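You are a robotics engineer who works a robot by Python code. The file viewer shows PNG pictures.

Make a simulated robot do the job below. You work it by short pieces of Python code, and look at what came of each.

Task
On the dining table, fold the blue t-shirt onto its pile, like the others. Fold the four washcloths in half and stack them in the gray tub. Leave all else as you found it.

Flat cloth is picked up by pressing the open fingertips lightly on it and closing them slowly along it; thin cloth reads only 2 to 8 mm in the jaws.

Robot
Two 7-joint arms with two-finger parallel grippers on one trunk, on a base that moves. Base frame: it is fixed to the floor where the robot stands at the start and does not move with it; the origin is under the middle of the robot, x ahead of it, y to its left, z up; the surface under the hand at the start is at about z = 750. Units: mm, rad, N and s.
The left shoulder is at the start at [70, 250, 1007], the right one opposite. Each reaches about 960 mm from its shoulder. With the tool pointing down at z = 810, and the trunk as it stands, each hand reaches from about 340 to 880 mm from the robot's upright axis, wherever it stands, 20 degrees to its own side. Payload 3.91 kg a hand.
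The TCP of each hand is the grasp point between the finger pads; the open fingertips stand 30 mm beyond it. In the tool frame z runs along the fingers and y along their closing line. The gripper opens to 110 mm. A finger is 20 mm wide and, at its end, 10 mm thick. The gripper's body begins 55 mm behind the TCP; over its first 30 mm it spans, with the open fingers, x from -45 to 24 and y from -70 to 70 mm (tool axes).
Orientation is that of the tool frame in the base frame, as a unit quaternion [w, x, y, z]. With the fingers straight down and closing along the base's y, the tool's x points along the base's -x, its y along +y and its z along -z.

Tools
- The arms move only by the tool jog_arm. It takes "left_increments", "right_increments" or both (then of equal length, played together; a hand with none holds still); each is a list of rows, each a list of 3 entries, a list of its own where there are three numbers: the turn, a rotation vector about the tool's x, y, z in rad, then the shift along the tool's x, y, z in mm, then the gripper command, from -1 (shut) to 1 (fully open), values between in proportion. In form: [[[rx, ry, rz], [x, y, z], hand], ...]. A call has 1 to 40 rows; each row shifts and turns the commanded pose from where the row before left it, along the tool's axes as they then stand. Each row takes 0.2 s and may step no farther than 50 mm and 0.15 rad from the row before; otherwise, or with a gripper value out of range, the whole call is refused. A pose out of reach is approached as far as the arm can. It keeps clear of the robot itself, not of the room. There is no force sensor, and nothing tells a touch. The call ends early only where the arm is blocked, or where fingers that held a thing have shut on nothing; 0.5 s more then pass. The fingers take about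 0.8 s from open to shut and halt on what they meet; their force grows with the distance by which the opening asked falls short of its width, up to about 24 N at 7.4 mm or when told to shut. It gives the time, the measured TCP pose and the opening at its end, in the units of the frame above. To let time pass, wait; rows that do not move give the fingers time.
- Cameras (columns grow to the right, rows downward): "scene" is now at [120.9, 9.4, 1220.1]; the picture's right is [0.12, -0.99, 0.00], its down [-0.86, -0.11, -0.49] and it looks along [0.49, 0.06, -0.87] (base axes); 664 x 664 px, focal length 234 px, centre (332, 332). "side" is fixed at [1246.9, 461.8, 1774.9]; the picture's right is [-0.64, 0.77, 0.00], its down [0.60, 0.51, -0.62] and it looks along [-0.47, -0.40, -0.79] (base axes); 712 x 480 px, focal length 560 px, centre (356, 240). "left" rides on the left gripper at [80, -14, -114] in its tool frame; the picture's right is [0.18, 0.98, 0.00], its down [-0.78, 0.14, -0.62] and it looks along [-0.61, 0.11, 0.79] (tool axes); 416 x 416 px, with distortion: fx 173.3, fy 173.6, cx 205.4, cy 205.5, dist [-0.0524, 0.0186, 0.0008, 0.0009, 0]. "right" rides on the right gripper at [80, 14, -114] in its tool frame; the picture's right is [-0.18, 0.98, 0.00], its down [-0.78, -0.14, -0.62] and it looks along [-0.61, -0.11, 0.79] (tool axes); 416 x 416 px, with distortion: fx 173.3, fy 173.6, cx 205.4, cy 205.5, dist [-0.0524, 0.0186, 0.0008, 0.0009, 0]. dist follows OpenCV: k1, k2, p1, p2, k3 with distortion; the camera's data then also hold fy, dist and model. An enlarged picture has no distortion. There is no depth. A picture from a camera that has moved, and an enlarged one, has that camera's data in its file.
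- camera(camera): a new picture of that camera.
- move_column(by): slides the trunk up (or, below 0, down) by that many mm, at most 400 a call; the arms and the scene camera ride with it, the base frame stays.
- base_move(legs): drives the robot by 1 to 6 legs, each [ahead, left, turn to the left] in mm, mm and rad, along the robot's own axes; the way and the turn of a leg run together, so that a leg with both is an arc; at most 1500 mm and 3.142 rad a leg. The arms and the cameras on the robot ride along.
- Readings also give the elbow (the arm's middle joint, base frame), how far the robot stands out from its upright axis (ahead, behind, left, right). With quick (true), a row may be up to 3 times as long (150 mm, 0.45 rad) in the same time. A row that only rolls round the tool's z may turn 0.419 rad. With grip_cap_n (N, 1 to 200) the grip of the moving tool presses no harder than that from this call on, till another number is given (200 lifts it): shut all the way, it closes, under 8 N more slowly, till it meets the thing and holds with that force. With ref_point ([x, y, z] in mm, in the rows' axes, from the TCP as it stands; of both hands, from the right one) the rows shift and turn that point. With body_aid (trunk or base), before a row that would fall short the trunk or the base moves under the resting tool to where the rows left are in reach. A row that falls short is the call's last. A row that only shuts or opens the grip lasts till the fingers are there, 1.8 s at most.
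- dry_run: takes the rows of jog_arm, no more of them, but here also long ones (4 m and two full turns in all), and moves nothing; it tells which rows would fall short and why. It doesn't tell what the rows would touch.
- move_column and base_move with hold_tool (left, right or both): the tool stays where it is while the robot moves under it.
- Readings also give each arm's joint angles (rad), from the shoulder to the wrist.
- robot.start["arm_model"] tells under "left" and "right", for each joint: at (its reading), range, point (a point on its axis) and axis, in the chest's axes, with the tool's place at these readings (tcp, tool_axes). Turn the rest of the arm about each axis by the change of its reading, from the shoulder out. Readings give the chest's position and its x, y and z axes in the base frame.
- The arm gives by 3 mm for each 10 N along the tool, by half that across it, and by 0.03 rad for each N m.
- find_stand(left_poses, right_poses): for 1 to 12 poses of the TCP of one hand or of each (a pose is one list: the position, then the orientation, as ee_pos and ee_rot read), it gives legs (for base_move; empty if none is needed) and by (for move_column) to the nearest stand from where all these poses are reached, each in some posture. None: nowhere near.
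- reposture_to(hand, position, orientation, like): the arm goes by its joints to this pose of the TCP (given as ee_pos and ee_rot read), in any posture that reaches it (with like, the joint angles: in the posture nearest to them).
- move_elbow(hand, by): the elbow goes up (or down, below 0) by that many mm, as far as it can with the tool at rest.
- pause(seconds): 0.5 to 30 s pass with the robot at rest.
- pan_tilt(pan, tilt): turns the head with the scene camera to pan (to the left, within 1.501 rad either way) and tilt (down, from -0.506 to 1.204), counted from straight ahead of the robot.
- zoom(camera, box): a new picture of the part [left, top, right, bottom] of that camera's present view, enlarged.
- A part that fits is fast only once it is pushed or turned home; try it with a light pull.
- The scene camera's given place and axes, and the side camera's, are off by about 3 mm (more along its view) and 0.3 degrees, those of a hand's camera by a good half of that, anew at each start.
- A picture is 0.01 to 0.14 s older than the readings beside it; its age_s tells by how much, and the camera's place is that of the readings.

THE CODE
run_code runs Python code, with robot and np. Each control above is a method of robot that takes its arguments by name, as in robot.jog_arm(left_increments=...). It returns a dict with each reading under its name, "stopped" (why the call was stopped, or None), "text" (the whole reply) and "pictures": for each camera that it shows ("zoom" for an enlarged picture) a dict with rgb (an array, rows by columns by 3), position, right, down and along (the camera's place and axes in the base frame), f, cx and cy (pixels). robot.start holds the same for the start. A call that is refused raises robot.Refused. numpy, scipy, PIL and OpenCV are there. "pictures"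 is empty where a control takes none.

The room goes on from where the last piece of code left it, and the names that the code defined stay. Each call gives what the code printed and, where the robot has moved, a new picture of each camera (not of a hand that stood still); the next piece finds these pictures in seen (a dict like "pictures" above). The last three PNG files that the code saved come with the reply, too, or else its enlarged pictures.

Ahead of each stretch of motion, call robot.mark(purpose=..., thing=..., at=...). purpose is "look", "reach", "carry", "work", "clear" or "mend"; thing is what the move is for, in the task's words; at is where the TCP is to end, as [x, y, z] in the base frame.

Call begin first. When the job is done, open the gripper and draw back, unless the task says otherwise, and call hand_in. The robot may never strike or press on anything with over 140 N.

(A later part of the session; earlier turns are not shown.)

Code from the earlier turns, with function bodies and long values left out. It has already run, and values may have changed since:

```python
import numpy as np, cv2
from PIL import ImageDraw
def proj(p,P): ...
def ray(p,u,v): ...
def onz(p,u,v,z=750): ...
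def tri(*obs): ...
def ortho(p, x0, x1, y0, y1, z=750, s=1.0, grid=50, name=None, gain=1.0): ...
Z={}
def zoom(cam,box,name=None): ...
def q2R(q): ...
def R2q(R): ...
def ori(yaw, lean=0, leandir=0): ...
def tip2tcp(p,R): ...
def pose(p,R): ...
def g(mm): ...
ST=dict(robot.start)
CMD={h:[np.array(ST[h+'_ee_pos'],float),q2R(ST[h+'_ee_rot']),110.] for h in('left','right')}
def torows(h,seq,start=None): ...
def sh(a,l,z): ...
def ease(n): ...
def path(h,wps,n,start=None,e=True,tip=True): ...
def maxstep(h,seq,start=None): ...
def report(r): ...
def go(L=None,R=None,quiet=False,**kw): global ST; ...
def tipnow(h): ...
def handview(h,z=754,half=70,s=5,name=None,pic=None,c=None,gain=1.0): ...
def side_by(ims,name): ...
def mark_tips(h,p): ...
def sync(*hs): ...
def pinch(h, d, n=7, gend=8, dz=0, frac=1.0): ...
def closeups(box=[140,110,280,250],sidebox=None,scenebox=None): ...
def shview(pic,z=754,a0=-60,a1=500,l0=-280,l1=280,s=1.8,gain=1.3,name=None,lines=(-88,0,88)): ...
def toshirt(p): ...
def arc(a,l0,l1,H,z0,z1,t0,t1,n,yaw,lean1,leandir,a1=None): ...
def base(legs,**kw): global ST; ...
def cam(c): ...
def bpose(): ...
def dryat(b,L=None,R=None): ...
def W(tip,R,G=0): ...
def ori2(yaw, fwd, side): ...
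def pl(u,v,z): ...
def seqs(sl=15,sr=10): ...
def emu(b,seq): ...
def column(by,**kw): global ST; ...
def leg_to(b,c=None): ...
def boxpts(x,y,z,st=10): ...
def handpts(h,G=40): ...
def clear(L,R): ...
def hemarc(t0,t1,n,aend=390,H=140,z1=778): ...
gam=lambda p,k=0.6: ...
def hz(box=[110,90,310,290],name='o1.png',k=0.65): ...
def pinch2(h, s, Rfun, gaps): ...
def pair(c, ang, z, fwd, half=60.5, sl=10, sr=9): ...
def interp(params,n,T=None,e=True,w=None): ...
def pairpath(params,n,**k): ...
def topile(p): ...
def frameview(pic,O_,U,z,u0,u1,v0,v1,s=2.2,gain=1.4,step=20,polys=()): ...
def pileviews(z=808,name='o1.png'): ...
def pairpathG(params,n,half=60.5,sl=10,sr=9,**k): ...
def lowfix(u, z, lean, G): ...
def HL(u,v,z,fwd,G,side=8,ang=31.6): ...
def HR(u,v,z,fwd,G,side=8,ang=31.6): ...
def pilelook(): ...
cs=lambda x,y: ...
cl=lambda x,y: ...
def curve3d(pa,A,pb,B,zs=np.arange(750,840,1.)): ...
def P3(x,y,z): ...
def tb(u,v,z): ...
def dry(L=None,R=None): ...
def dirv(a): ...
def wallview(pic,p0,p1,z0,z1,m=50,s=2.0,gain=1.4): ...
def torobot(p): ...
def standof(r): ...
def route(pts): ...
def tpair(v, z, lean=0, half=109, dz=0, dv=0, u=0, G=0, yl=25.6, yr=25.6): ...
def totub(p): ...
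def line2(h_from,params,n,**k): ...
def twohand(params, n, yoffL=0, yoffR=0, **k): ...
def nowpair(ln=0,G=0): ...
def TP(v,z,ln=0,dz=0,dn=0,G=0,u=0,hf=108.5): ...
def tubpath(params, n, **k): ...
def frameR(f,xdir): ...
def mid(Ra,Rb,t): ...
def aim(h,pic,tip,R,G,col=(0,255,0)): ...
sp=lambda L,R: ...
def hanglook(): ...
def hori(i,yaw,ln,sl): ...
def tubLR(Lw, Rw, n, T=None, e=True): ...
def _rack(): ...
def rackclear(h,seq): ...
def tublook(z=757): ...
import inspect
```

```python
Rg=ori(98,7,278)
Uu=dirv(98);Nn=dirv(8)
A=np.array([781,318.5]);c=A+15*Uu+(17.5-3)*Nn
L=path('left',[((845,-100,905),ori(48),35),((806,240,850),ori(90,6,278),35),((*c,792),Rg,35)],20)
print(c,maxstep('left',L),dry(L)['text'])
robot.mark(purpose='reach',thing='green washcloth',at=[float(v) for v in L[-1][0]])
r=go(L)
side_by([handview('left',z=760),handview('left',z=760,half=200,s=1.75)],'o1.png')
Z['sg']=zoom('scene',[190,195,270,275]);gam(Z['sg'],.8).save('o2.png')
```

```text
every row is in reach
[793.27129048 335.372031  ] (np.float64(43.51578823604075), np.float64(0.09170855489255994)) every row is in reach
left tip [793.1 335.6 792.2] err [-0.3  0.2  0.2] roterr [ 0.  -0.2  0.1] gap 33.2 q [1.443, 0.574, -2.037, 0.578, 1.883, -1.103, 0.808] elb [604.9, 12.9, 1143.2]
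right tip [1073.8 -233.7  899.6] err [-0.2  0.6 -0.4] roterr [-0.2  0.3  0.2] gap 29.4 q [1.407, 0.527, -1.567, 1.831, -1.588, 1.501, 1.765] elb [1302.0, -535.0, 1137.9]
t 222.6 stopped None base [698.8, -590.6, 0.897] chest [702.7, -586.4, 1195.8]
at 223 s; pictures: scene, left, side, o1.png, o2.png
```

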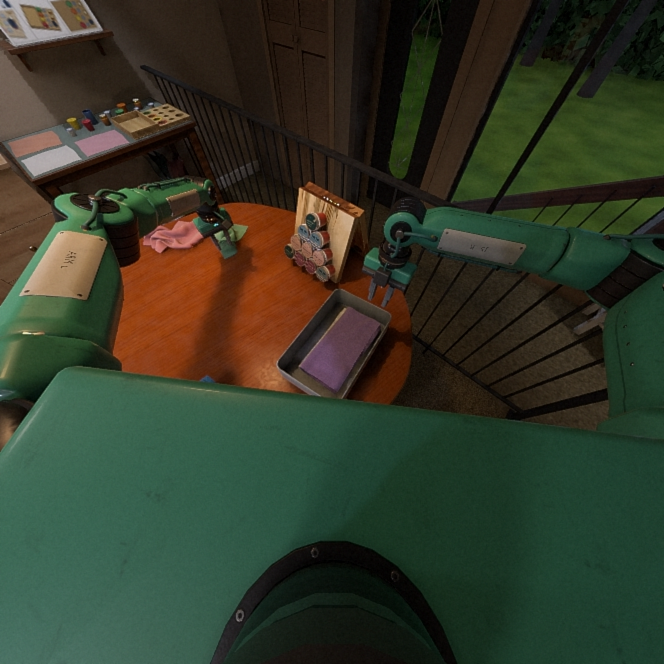

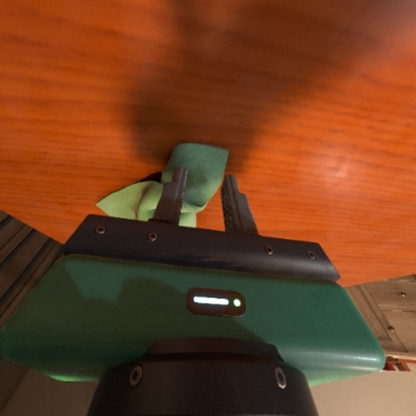

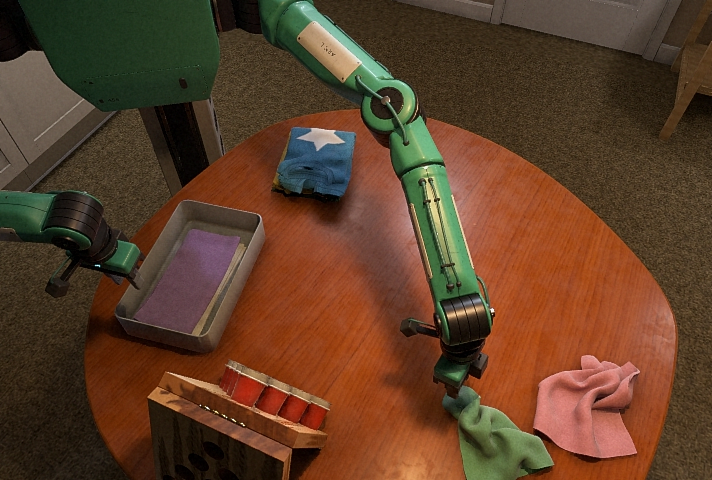

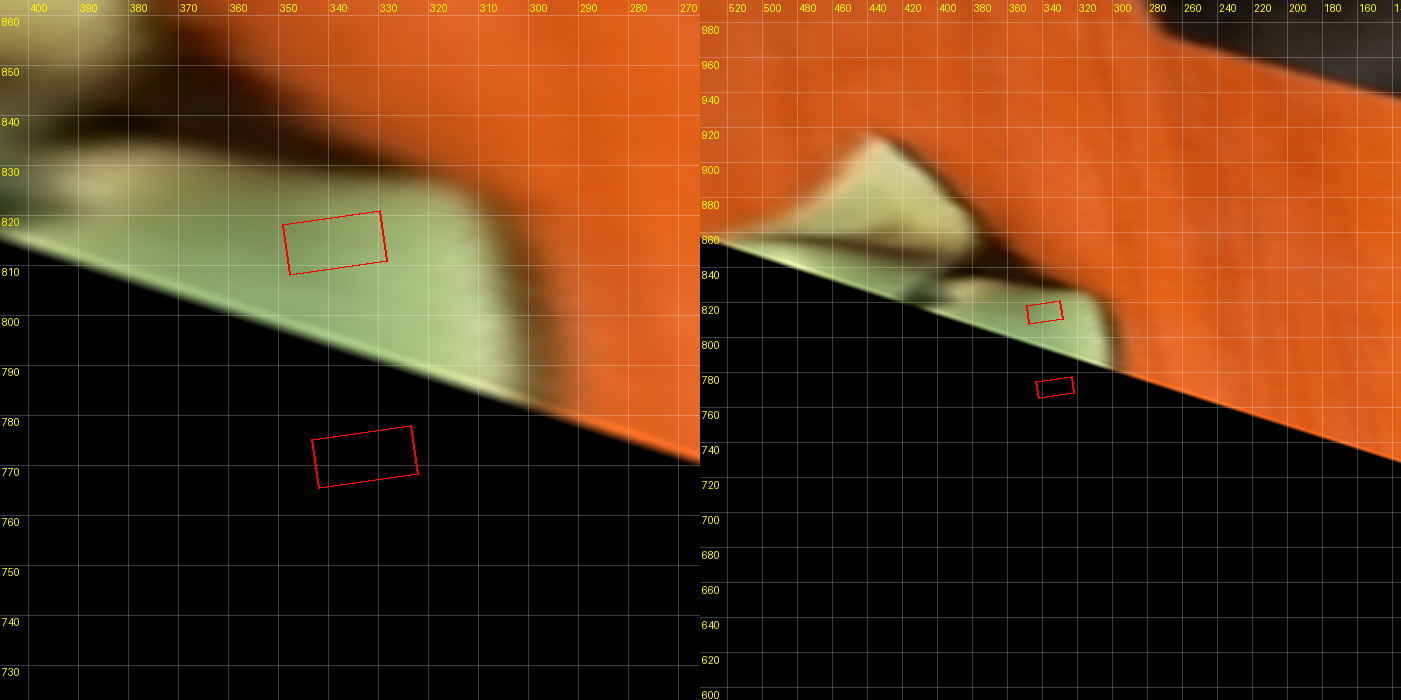

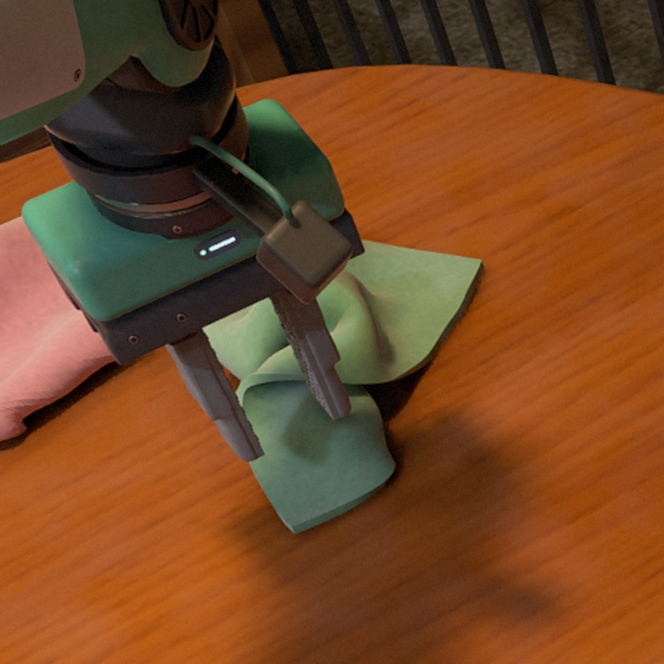

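```python
Z['l']=zoom('left',[130,110,270,250])
print(tri((Z['sg'],483,260),(Z['dg'],240,480)))
print(onz(Z['sg'],483,260,754), tri((Z['sg'],294,527),(Z['dg'],192,85)))
side_by([handview('left',z=759,pic=Z['l']),gam(Z['l'],.7)],'o1.png')
```

```text
(array([924.9, 434.9, 773.1]), array([1.1, 1.1]))
[930.43999962 461.76608132 754.        ] (array([781.8, 318. , 759.7]), array([0.1, 0.1]))
at 223 s; pictures: o1.png
```

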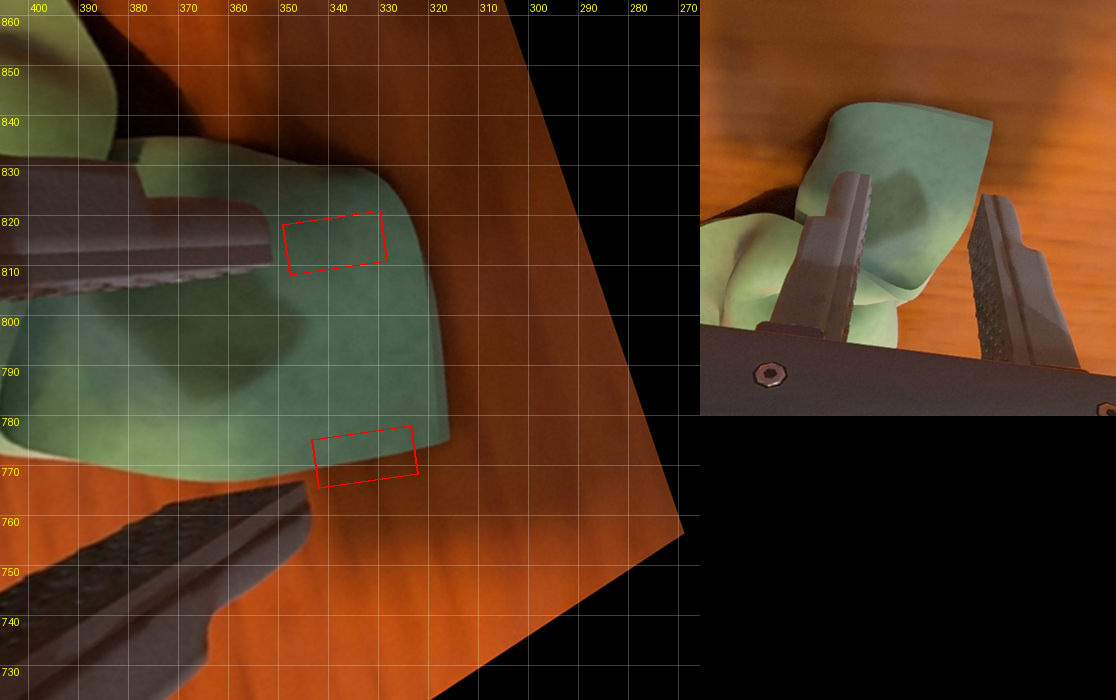

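```python
def tipover(p,h):
    t,R=tipnow(h);gp=ST[h+'_finger_gap'];I=gam(p,.7);D=ImageDraw.Draw(I)
    for sg in(1,-1):
        pts=np.array([t+R.apply([a,sg*(gp/2+b),0]) for a,b in[(-10,0),(10,0),(10,10),(-10,10),(-10,0)]])
        D.line([tuple(q) for q in proj(p,pts)],fill=(255,0,0),width=1)
    return I
Z['d']=zoom('side',[420,345,510,425]);Z['s']=zoom('scene',[205,222,245,262])
side_by([tipover(Z['d'],'left'),tipover(Z['s'],'left')],'o1.png')
```

```text
at 223 s; pictures: o1.png
```

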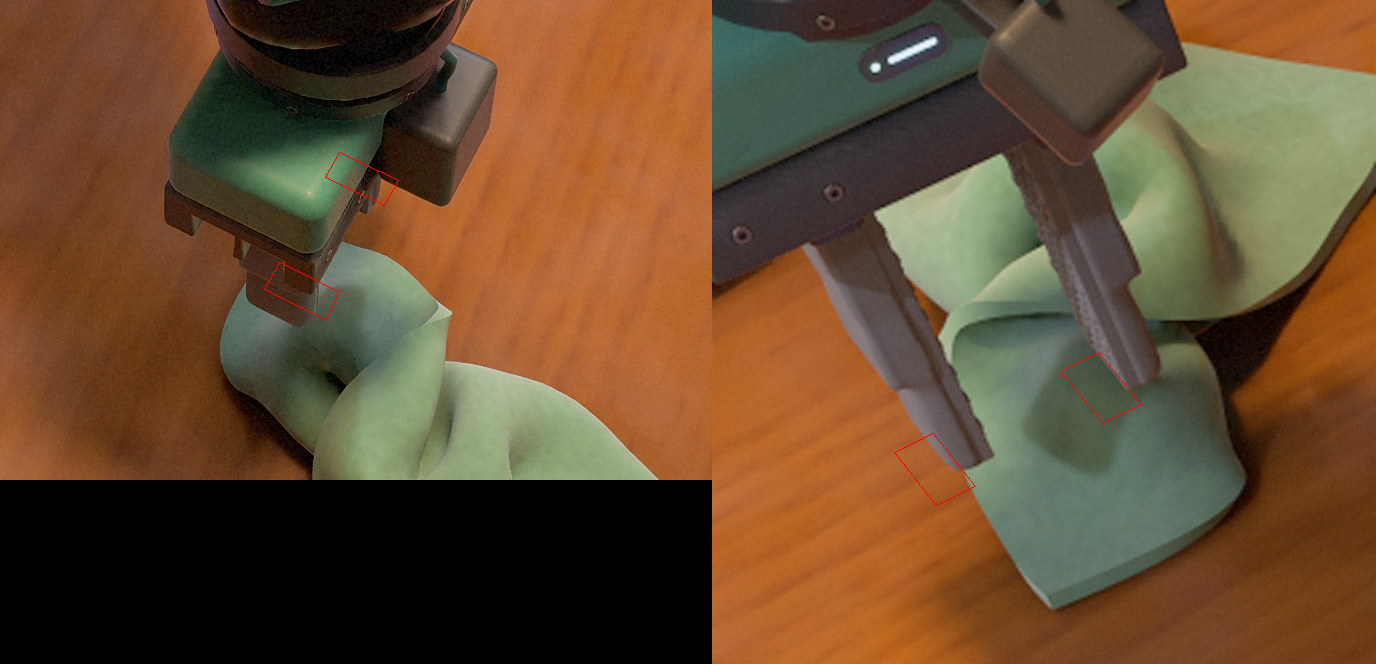

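```python
t,R=tipnow('left');gp=ST['left_finger_gap']
P=t+R.apply([10,-(gp/2+10),0]);print(P,proj(Z['d'],P[None]),proj(Z['s'],P[None]))
a=proj(Z['d'],P[None])[0]+[-20,7];b=proj(Z['s'],P[None])[0]+[22,-33]
X=tri((Z['d'],*a),(Z['s'],*b));print(X,X[0]-P)
print(tri((Z['s'],1053-712,597),(Z['dg'],192,85)),tri((Z['s'],1053-712,608),(Z['dg'],192,88)))
```

```text
[820.8112185  329.54949847 791.08637216] [[264.97531648 289.31795329]] [[429.54763494 404.95461215]]
(array([829.1, 327.3, 798.5]), array([0.6, 0.6])) [ 8.2887815  -2.24949847  7.41362784]
(array([781.9, 317.9, 759.4]), array([0.1, 0.1])) (array([781.1, 318.3, 755.9]), array([0.3, 0.3]))
at 223 s; pictures: none, as the robot has not moved
```

```python
c=np.array([784.5,336.5])
L=path('left',[((785,336.3,775),Rg,35),((*c,749.3),Rg,35)],6)
robot.mark(purpose='reach',thing='green washcloth',at=[float(v) for v in L[-1][0]])
r=go(L)
Z['l']=zoom('left',[130,110,270,250]);Z['s']=zoom('scene',[205,228,245,268])
side_by([gam(Z['s'],.7),gam(Z['l'],.7)],'o1.png')
```

```text
left tip [785.5 337.3 752.2] err [0.8 0.7 2.9] roterr [ 0.1 -0.4  0.3] gap 32.9 q [1.347, 0.525, -1.986, 0.442, 1.895, -1.075, 0.733] elb [621.2, 4.0, 1108.9]
right tip [1073.9 -234.1  899.7] err [ 0.   0.2 -0.3] roterr [-0.1  0.3  0.2] gap 29.4 q [1.407, 0.527, -1.567, 1.829, -1.588, 1.501, 1.765] elb [1302.0, -535.0, 1137.9]
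t 224.2 stopped None base [698.8, -590.6, 0.897] chest [702.5, -587.2, 1195.7]
at 224 s; pictures: scene, left, side, o1.png
```

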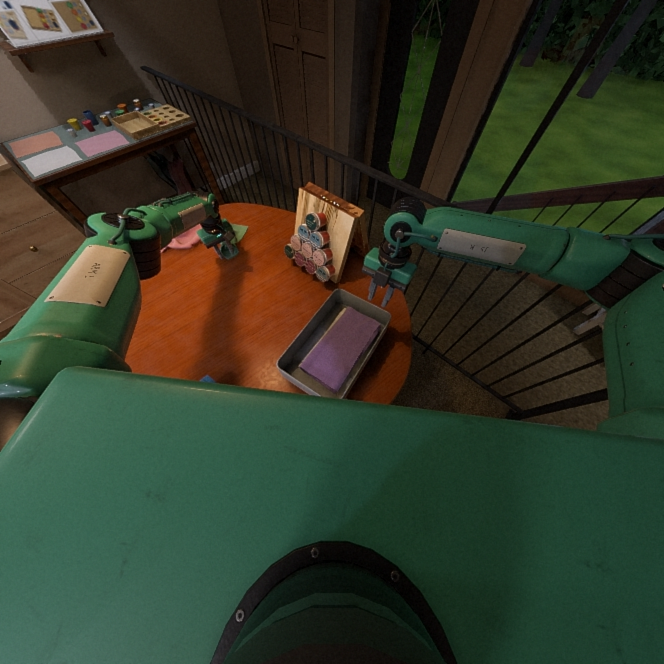

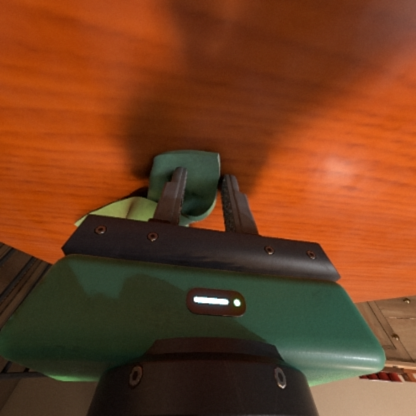

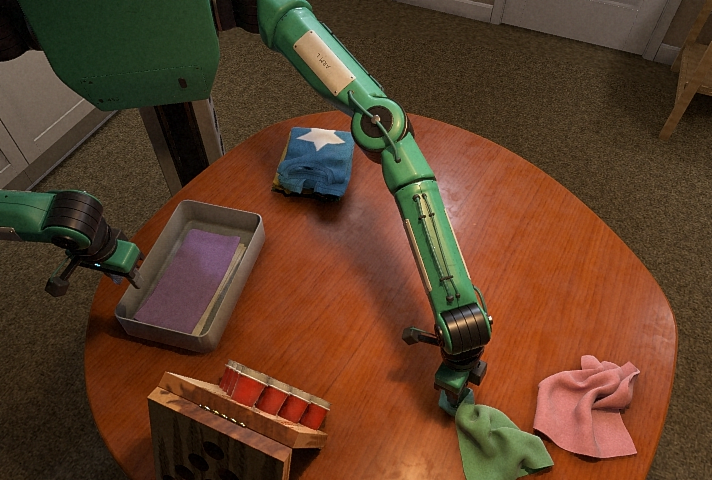

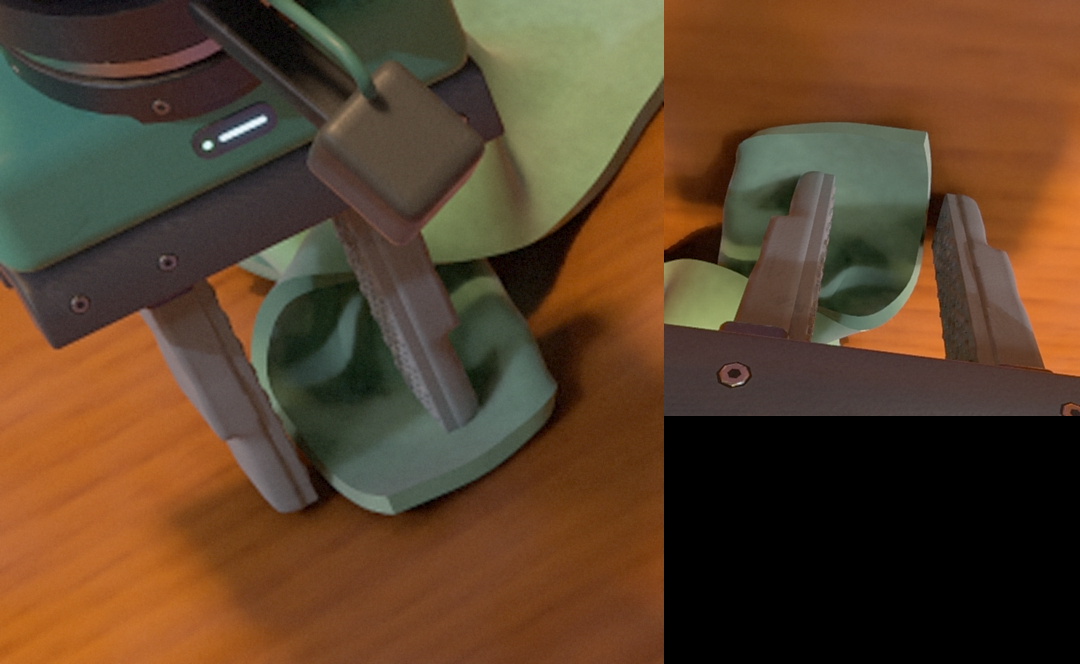

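```python
L=pinch('left',dirv(8),n=5,gend=6)
robot.mark(purpose='reach',thing='green washcloth',at=[float(v) for v in L[-1][0]])
r=go(L)
Z['l']=zoom('left',[130,110,270,250]);Z['s']=zoom('scene',[205,228,245,268])
side_by([gam(Z['s'],.7),gam(Z['l'],.7)],'o1.png')
```

```text
left tip [799.4 340.9 752.3] err [0.5 2.4 3. ] roterr [-0.1 -0.1 -0. ] gap 7.1 q [1.312, 0.433, -1.953, 0.265, 1.916, -1.117, 0.649] elb [654.9, -6.9, 1094.0]
right tip [1073.9 -234.2  899.8] err [ 0.   0.1 -0.2] roterr [-0.1  0.3  0.2] gap 29.4 q [1.407, 0.527, -1.567, 1.829, -1.588, 1.501, 1.765] elb [1302.0, -535.0, 1137.9]
t 230.5 stopped None base [698.8, -590.6, 0.897] chest [702.5, -587.4, 1195.6]
at 231 s; pictures: scene, left, side, o1.png
```

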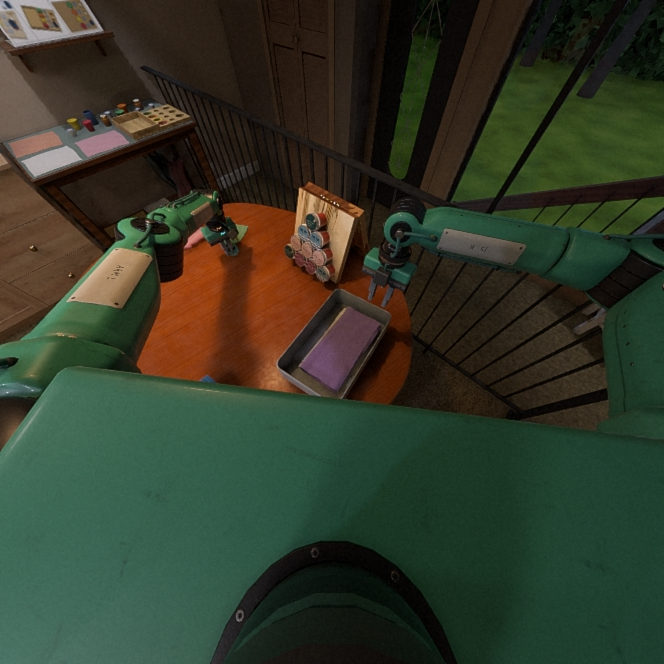

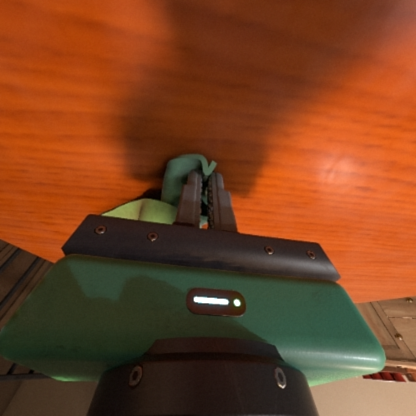

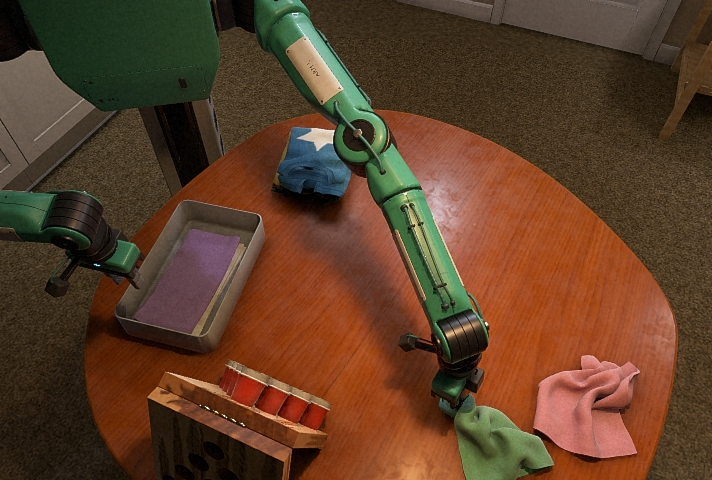

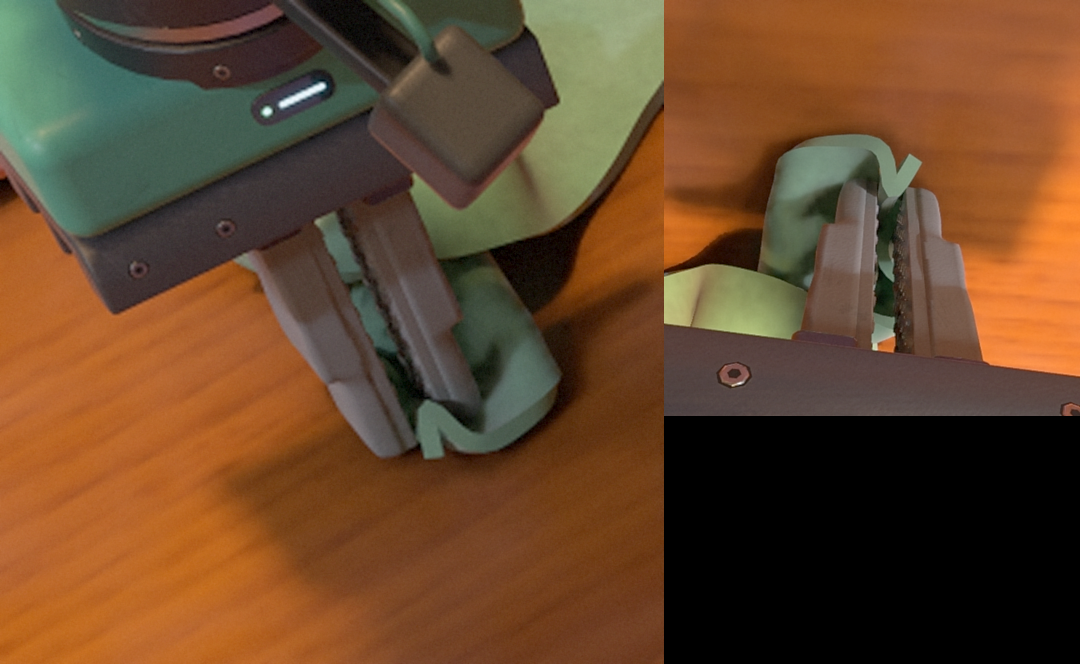

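```python
L=path('left',[((797,322,790),ori(95,7,278),0),((800,230,845),ori(85,5,270),0),((806,90,858),ori(78),0),((785,-20,858),ori(66),0)],17)
print(maxstep('left',L),dry(L)['text'])
robot.mark(purpose='carry',thing='green washcloth',at=[float(v) for v in L[-1][0]])
r=go(L)
Z['d']=zoom('side',[280,230,460,410]);Z['s']=zoom('scene',[200,240,320,360])
side_by([gam(Z['d'],.7),gam(Z['s'],.7)],'o1.png')
```

```text
every row is in reach
(np.float64(29.575779811007777), np.float64(0.04812533001830639)) every row is in reach
left tip [785.4 -20.2 857.2] err [ 0.4 -0.1 -0.8] roterr [-0.1 -0.1  0.1] gap 4.3 q [1.768, 0.972, -2.15, 2.026, 1.485, -1.147, 1.299] elb [447.0, 5.9, 1232.0]
right tip [1073.8 -233.6  899.5] err [-0.2  0.7 -0.5] roterr [-0.2  0.3  0.2] gap 29.4 q [1.405, 0.525, -1.567, 1.827, -1.588, 1.501, 1.763] elb [1302.0, -535.0, 1137.9]
t 235.0 stopped None base [698.8, -590.6, 0.897] chest [702.2, -586.9, 1196.0]
at 235 s; pictures: scene, left, side, o1.png
```

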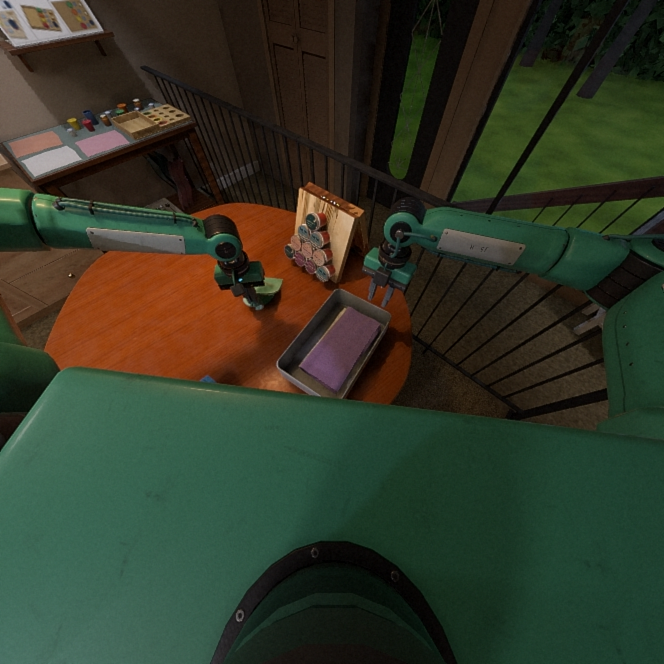

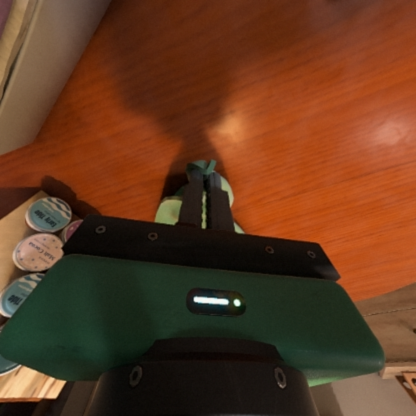

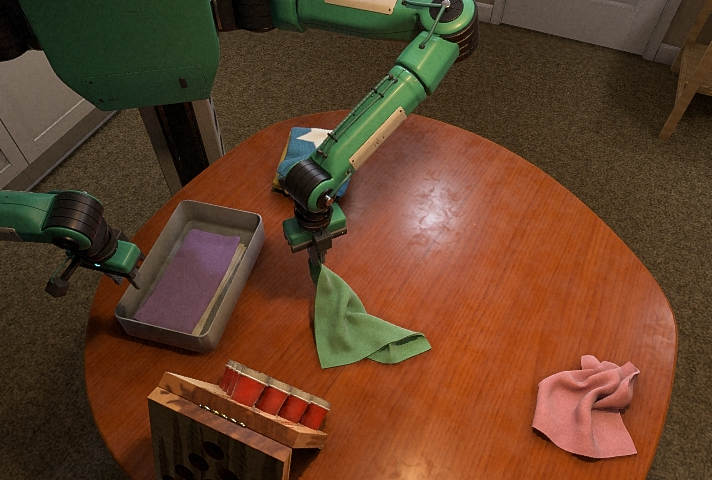

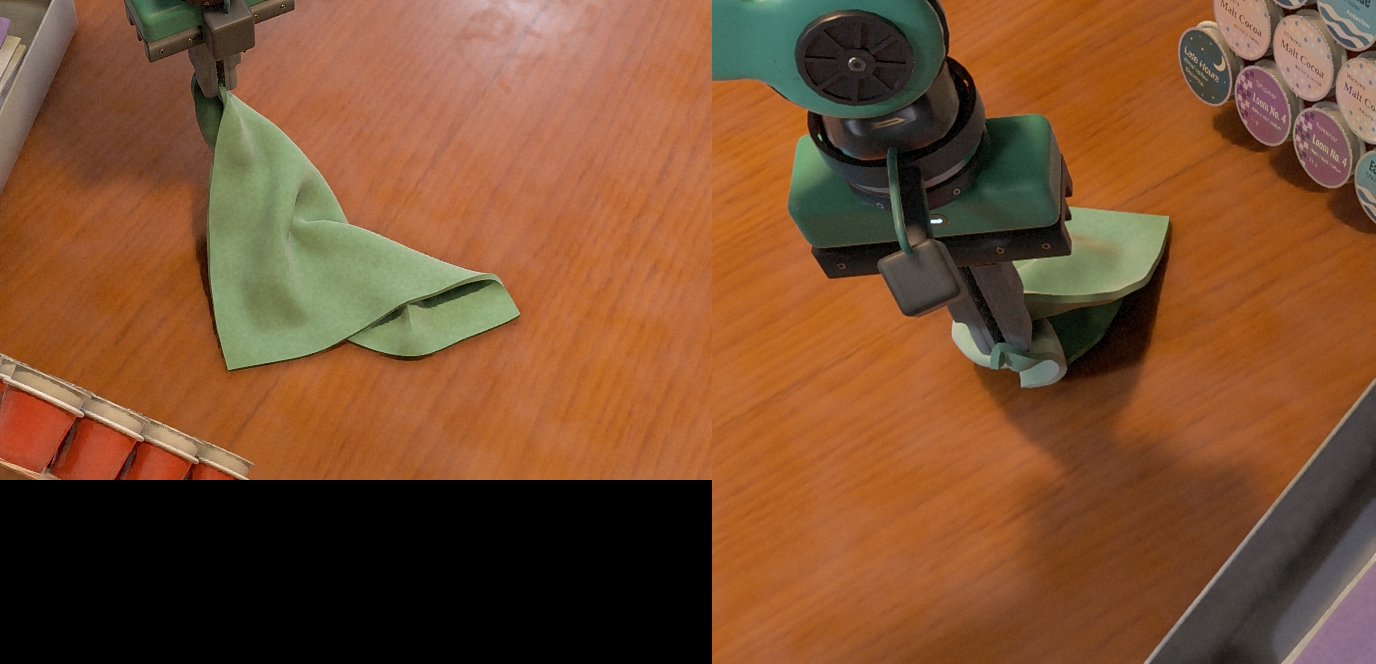

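```python
print(tri((Z['d'],228,370),(Z['s'],1170-712,217)))
print(curve3d(Z['d'],[(222,340),(215,300),(209,260),(208,200)],Z['s'],[(458,217),(452,250),(438,280),(415,292),(380,299),(330,298)]).round(0))
print(onz(Z['d'],290,362,756),onz(Z['d'],520,315,756))
for B in [(880,70),(860,40),(850,20),(840,0)]:
  for ln in (0,6,12):
    R=ori(45-180,ln,275)
    S=path('right',[((960,-100,905),ori(25-180),35),((B[0]-15,B[1],840),R,35),((B[0]-15,B[1],749),R,35)],14)
    robot_r=robot.dry_run(right_increments=torows('right',S));print(B,ln,robot_r['text'][:120])
```

```text
(array([925.3, 106.1, 759.4]), array([0.5, 0.5]))
[[910.  86. 757.]
 [892.  62. 765.]
 [876.  44. 783.]
 [851.  22. 814.]]
[890.63694797 135.47299974 756.        ] [750.36334727 243.26956081 756.        ]
(880, 70) 0 right hand would fall short: row 9, 10, 11, 12, 13, 14 (row 9: joint 2 at its end (1 is at the shoulder); short by 9.0 m
(880, 70) 6 right hand would fall short: row 10, 11, 12, 13, 14 (row 10: joint 2 at its end (1 is at the shoulder); short by 22.0 mm
(880, 70) 12 right hand would fall short: row 12, 13, 14 (row 12: joint 2 at its end (1 is at the shoulder); short by 29.0 mm and 0.0
(860, 40) 0 right hand would fall short: row 10, 11, 12, 13, 14 (row 10: joint 2 at its end (1 is at the shoulder); short by 22.0 mm
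(860, 40) 6 right hand would fall short: row 9, 10, 11, 12, 13, 14 (row 9: the arm would meet the other arm; short by 13.0 mm and 0.
(860, 40) 12 right hand would fall short: row 9, 10, 11, 12, 13, 14 (row 9: the arm would meet the other arm; short by 15.0 mm and 0.
(850, 20) 0 right hand would fall short: row 9, 10, 11, 12, 13, 14 (row 9: the arm would meet the other arm; short by 26.0 mm and 0.
(850, 20) 6 right hand would fall short: row 9, 10, 11, 12, 13, 14 (row 9: the arm would meet the other arm; short by 26.0 mm and 0.
(850, 20) 12 right hand would fall short: row 9, 10, 11, 12, 13, 14 (row 9: the arm would meet the other arm; short by 23.0 mm and 0.
(840, 0) 0 right hand would fall short: row 9, 10, 11, 12, 13, 14 (row 9: the arm would meet the other arm; short by 33.0 mm and 0.
(840, 0) 6 right hand would fall short: row 9, 10, 11, 13, 14 (row 9: the arm would meet the other arm; short by 30.0 mm and 0.052 
(840, 0) 12 right hand would fall short: row 9, 10, 13, 14 (row 9: the arm would meet the other arm; short by 39.0 mm and 0.087 rad;
at 235 s; pictures: scene, side
```

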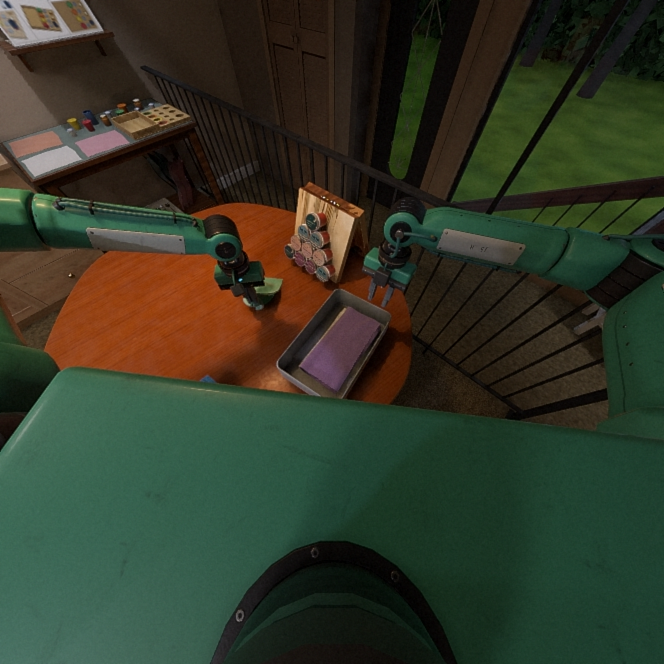

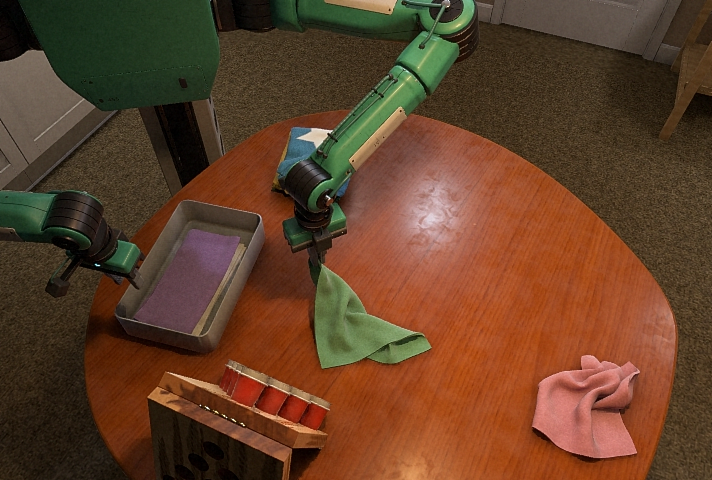

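```python
print(onz(cam('side'),340,202,760).round(0))
def test(B,Aoff=(-140,-126),lns=(0,6,12),yw=50):
  for ln in lns:
    R=ori(yw-180,ln,yw-90)
    S=path('right',[((1000,-130,905),ori(30-180),35),((B[0]-18,B[1],850),R,35),((B[0]-18,B[1],749),R,35)],14)
    Lq=path('left',[((B[0]+Aoff[0],B[1]+Aoff[1],858),ori(48),0)],8)
    Lq=Lq+[Lq[-1]]*6
    rr=robot.dry_run(right_increments=torows('right',S),left_increments=torows('left',Lq));print(B,ln,rr['text'][:150])
for B in [(900,30),(890,0),(880,-20),(860,-20),(830,-20)]: test(B)
```

```text
[ 574. -153.  760.]
(900, 30) 0 right hand would fall short: row 12, 13, 14 (row 12: joint 2 at its end (1 is at the shoulder); short by 23.0 mm and 0.0 rad; the last pose is in reac
(900, 30) 6 every row is in reach
(900, 30) 12 every row is in reach
(890, 0) 0 every row is in reach
(890, 0) 6 every row is in reach
(890, 0) 12 every row is in reach
(880, -20) 0 every row is in reach
(880, -20) 6 every row is in reach
(880, -20) 12 every row is in reach
(860, -20) 0 every row is in reach
(860, -20) 6 every row is in reach
(860, -20) 12 every row is in reach
(830, -20) 0 right hand would fall short: row 14 (row 14: the arm would meet the robot's body; short by 27.0 mm and 0.0 rad; the last pose is in reach with the tru
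(830, -20) 6 every row is in reach
(830, -20) 12 every row is in reach
at 235 s; pictures: scene, side
```

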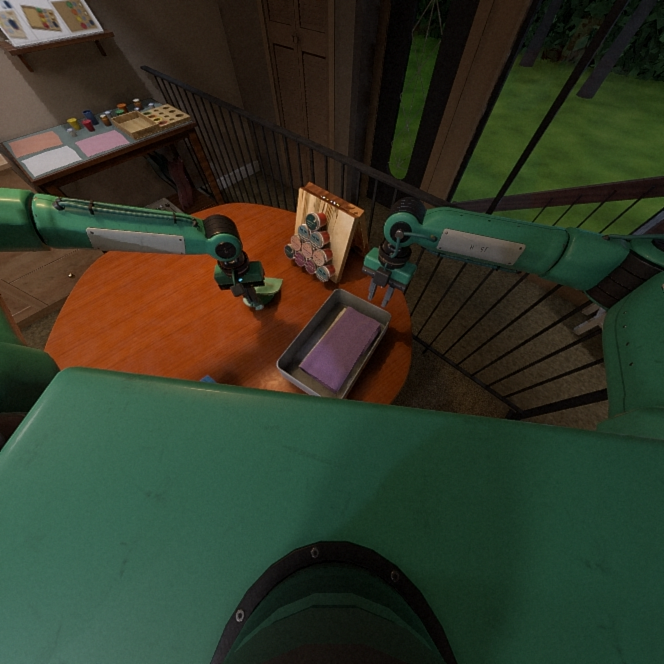

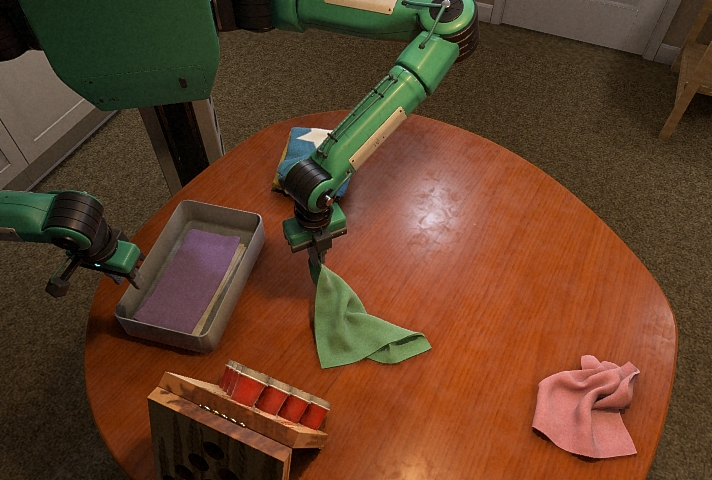

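```python
L=path('left',[((762,-80,852),ori(56),0),((737,-135,846),ori(48),0)],8)
Rr=ori(52-180,5,-38)
R=path('right',[((990,-135,905),ori(32-180),35),((890,-30,850),ori(50-180,5,-40),35),((868,-10,815),Rr,35)],12)
print(dry(L,R)['text'],clear(L,R),rackclear('right',R))
robot.mark(purpose='reach',thing='green washcloth',at=[float(v) for v in R[-1][0]])
r=go(L,R)
Z['r']=zoom('right',[130,90,290,250]);Z['d']=zoom('side',[240,220,400,380]);Z['s']=zoom('scene',[240,260,330,350])
side_by([gam(Z['d'],.7),gam(Z['s'],.7)],'o2.png')
side_by([handview('right',z=755,pic=Z['r']),gam(Z['r'],.7)],'o1.png')
```

```text
every row is in reach
every row is in reach [145, 119, 89, 70, 64, 56, 65, 66, 55, 50, 50, 50] 102
left tip [ 737.7 -135.2  844.7] err [ 0.6 -0.1 -1.3] roterr [-0.2 -0.2  0.2] gap 4.3 q [1.693, 1.037, -2.161, 2.363, 1.253, -1.189, 1.318] elb [424.0, -0.2, 1210.1]
right tip [868.2  -9.  815.3] err [0.1 1.  0.3] roterr [-0.  -0.  -0.2] gap 35.6 q [1.314, -0.241, -1.658, 1.038, -1.754, 1.339, 1.29] elb [1081.2, -332.2, 1095.0]
t 238.4 stopped None base [698.8, -590.6, 0.897] chest [700.8, -586.3, 1194.0]
at 238 s; pictures: scene, right, left, side, o2.png, o1.png
```

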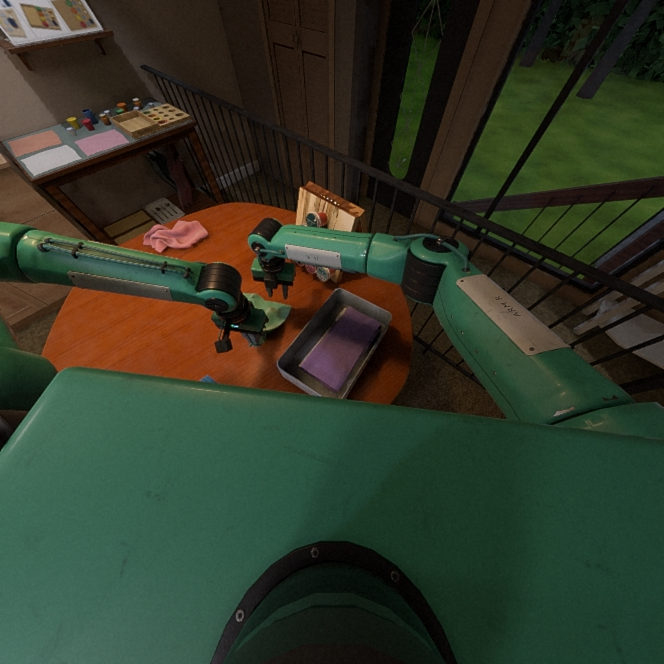

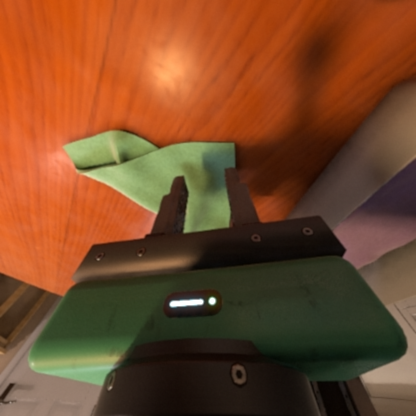

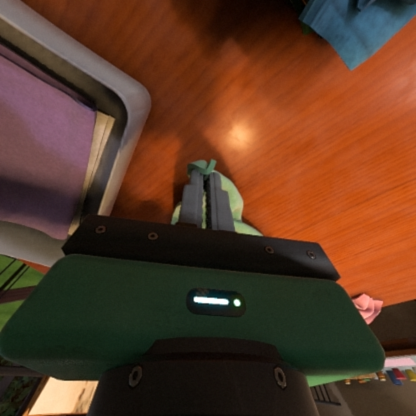

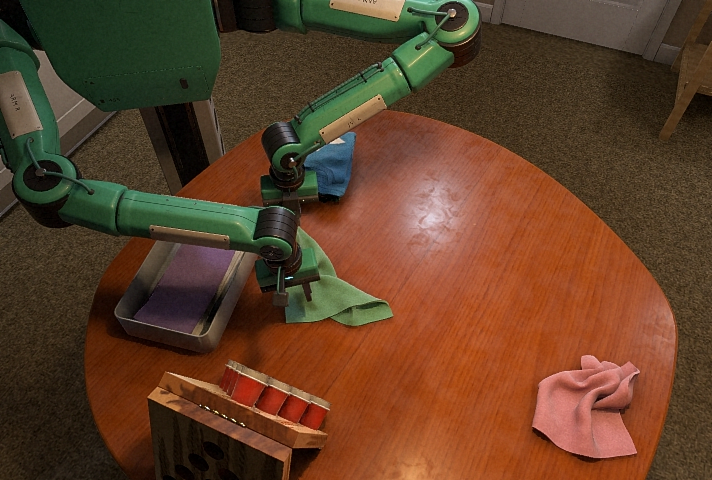

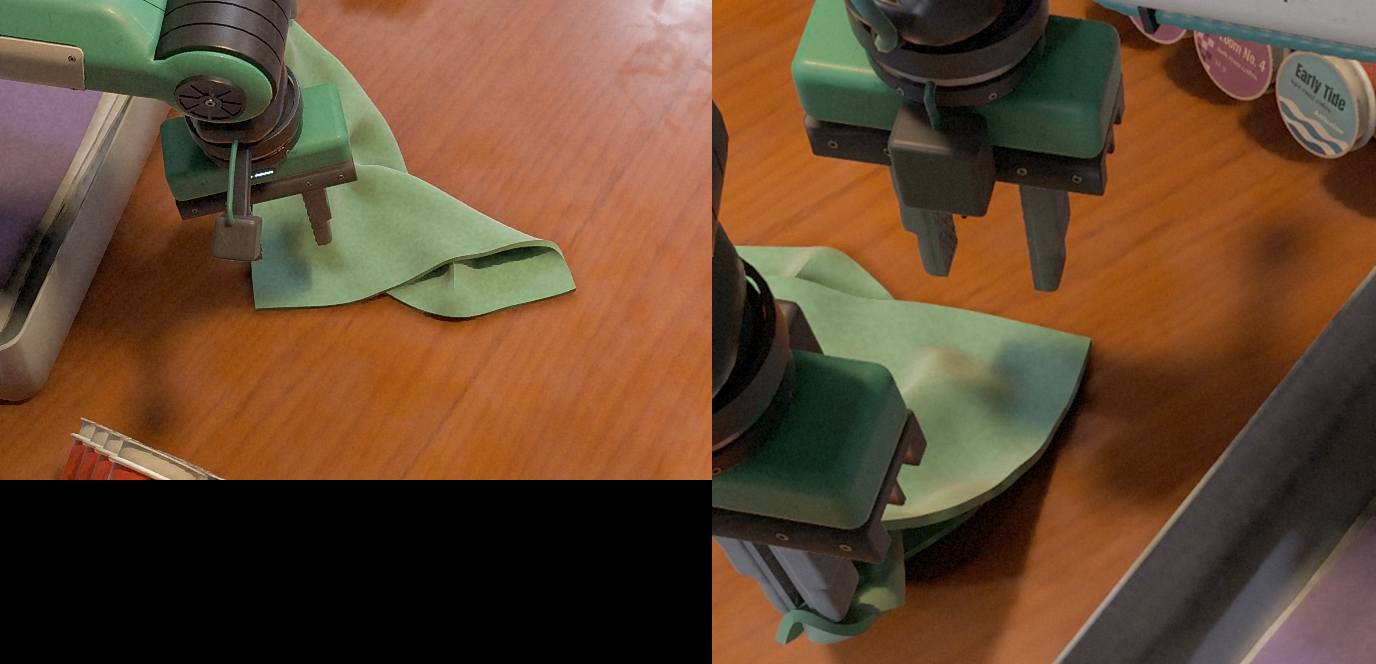

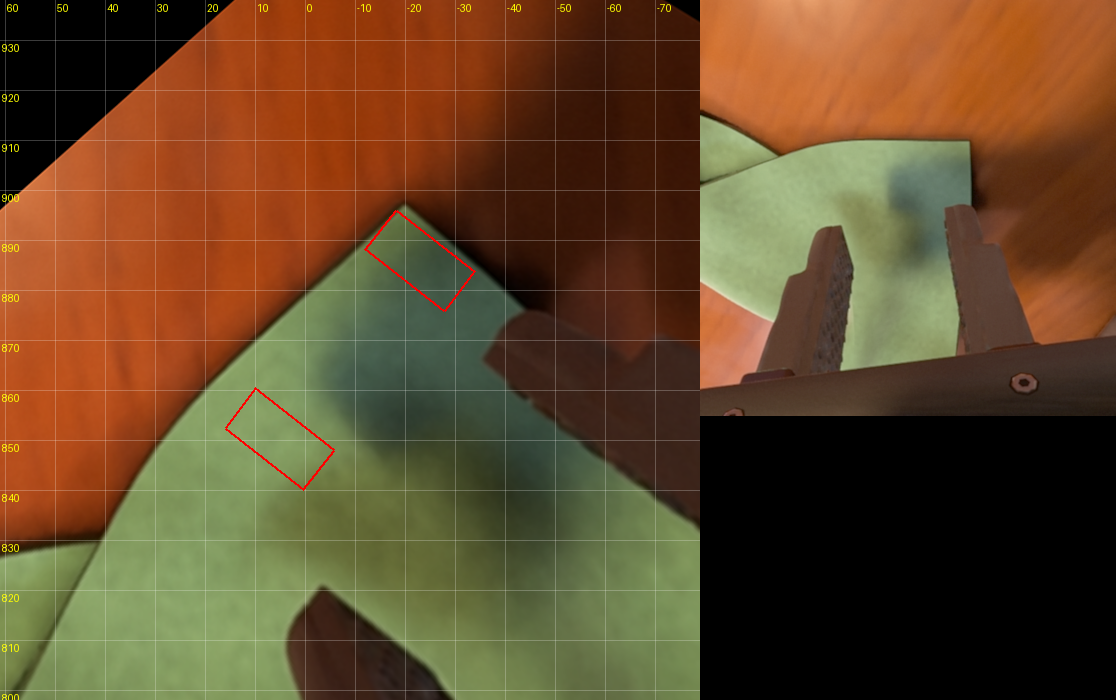

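```python
print(tri((Z['d'],255,308),(Z['s'],1091-712,338)),tri((Z['d'],255,308),(Z['r'],270,141)))
Rr=ori(49-180,5,-41)
c=np.array([897,-20])-17*dirv(49)+14.8*dirv(139)
R=path('right',[((*c,778),Rr,35),((*c,749.4),Rr,35)],7)
print(c,dry(None,R)['text'],clear([CMD['left']],R))
robot.mark(purpose='reach',thing='green washcloth',at=[float(v) for v in R[-1][0]])
r=go(None,R)
Z['r']=zoom('right',[140,110,280,250]);Z['s']=zoom('scene',[265,285,315,335])
side_by([gam(Z['s'],.7),gam(Z['r'],.7)],'o1.png')
```

```text
(array([896.8, -18.9, 759.8]), array([0.5, 0.5])) (array([899.3, -16.9, 764.7]), array([0.4, 0.4]))
every row is in reach
[874.67729472 -23.12038923] every row is in reach [48, 47, 45, 45, 45, 45, 45]
left tip [ 737.7 -135.2  844.7] err [ 0.6 -0.1 -1.3] roterr [-0.2 -0.2  0.2] gap 4.3 q [1.693, 1.037, -2.161, 2.363, 1.253, -1.189, 1.318] elb [424.0, -0.2, 1210.1]
right tip [875.6 -22.9 749.9] err [1.  0.1 0.5] roterr [0.1 0.2 0.1] gap 35.0 q [1.225, -0.222, -1.716, 1.019, -1.812, 1.251, 1.326] elb [1081.9, -344.0, 1060.8]
t 240.7 stopped None base [698.8, -590.6, 0.897] chest [700.8, -586.4, 1194.0]
at 241 s; pictures: scene, right, side, o1.png
```

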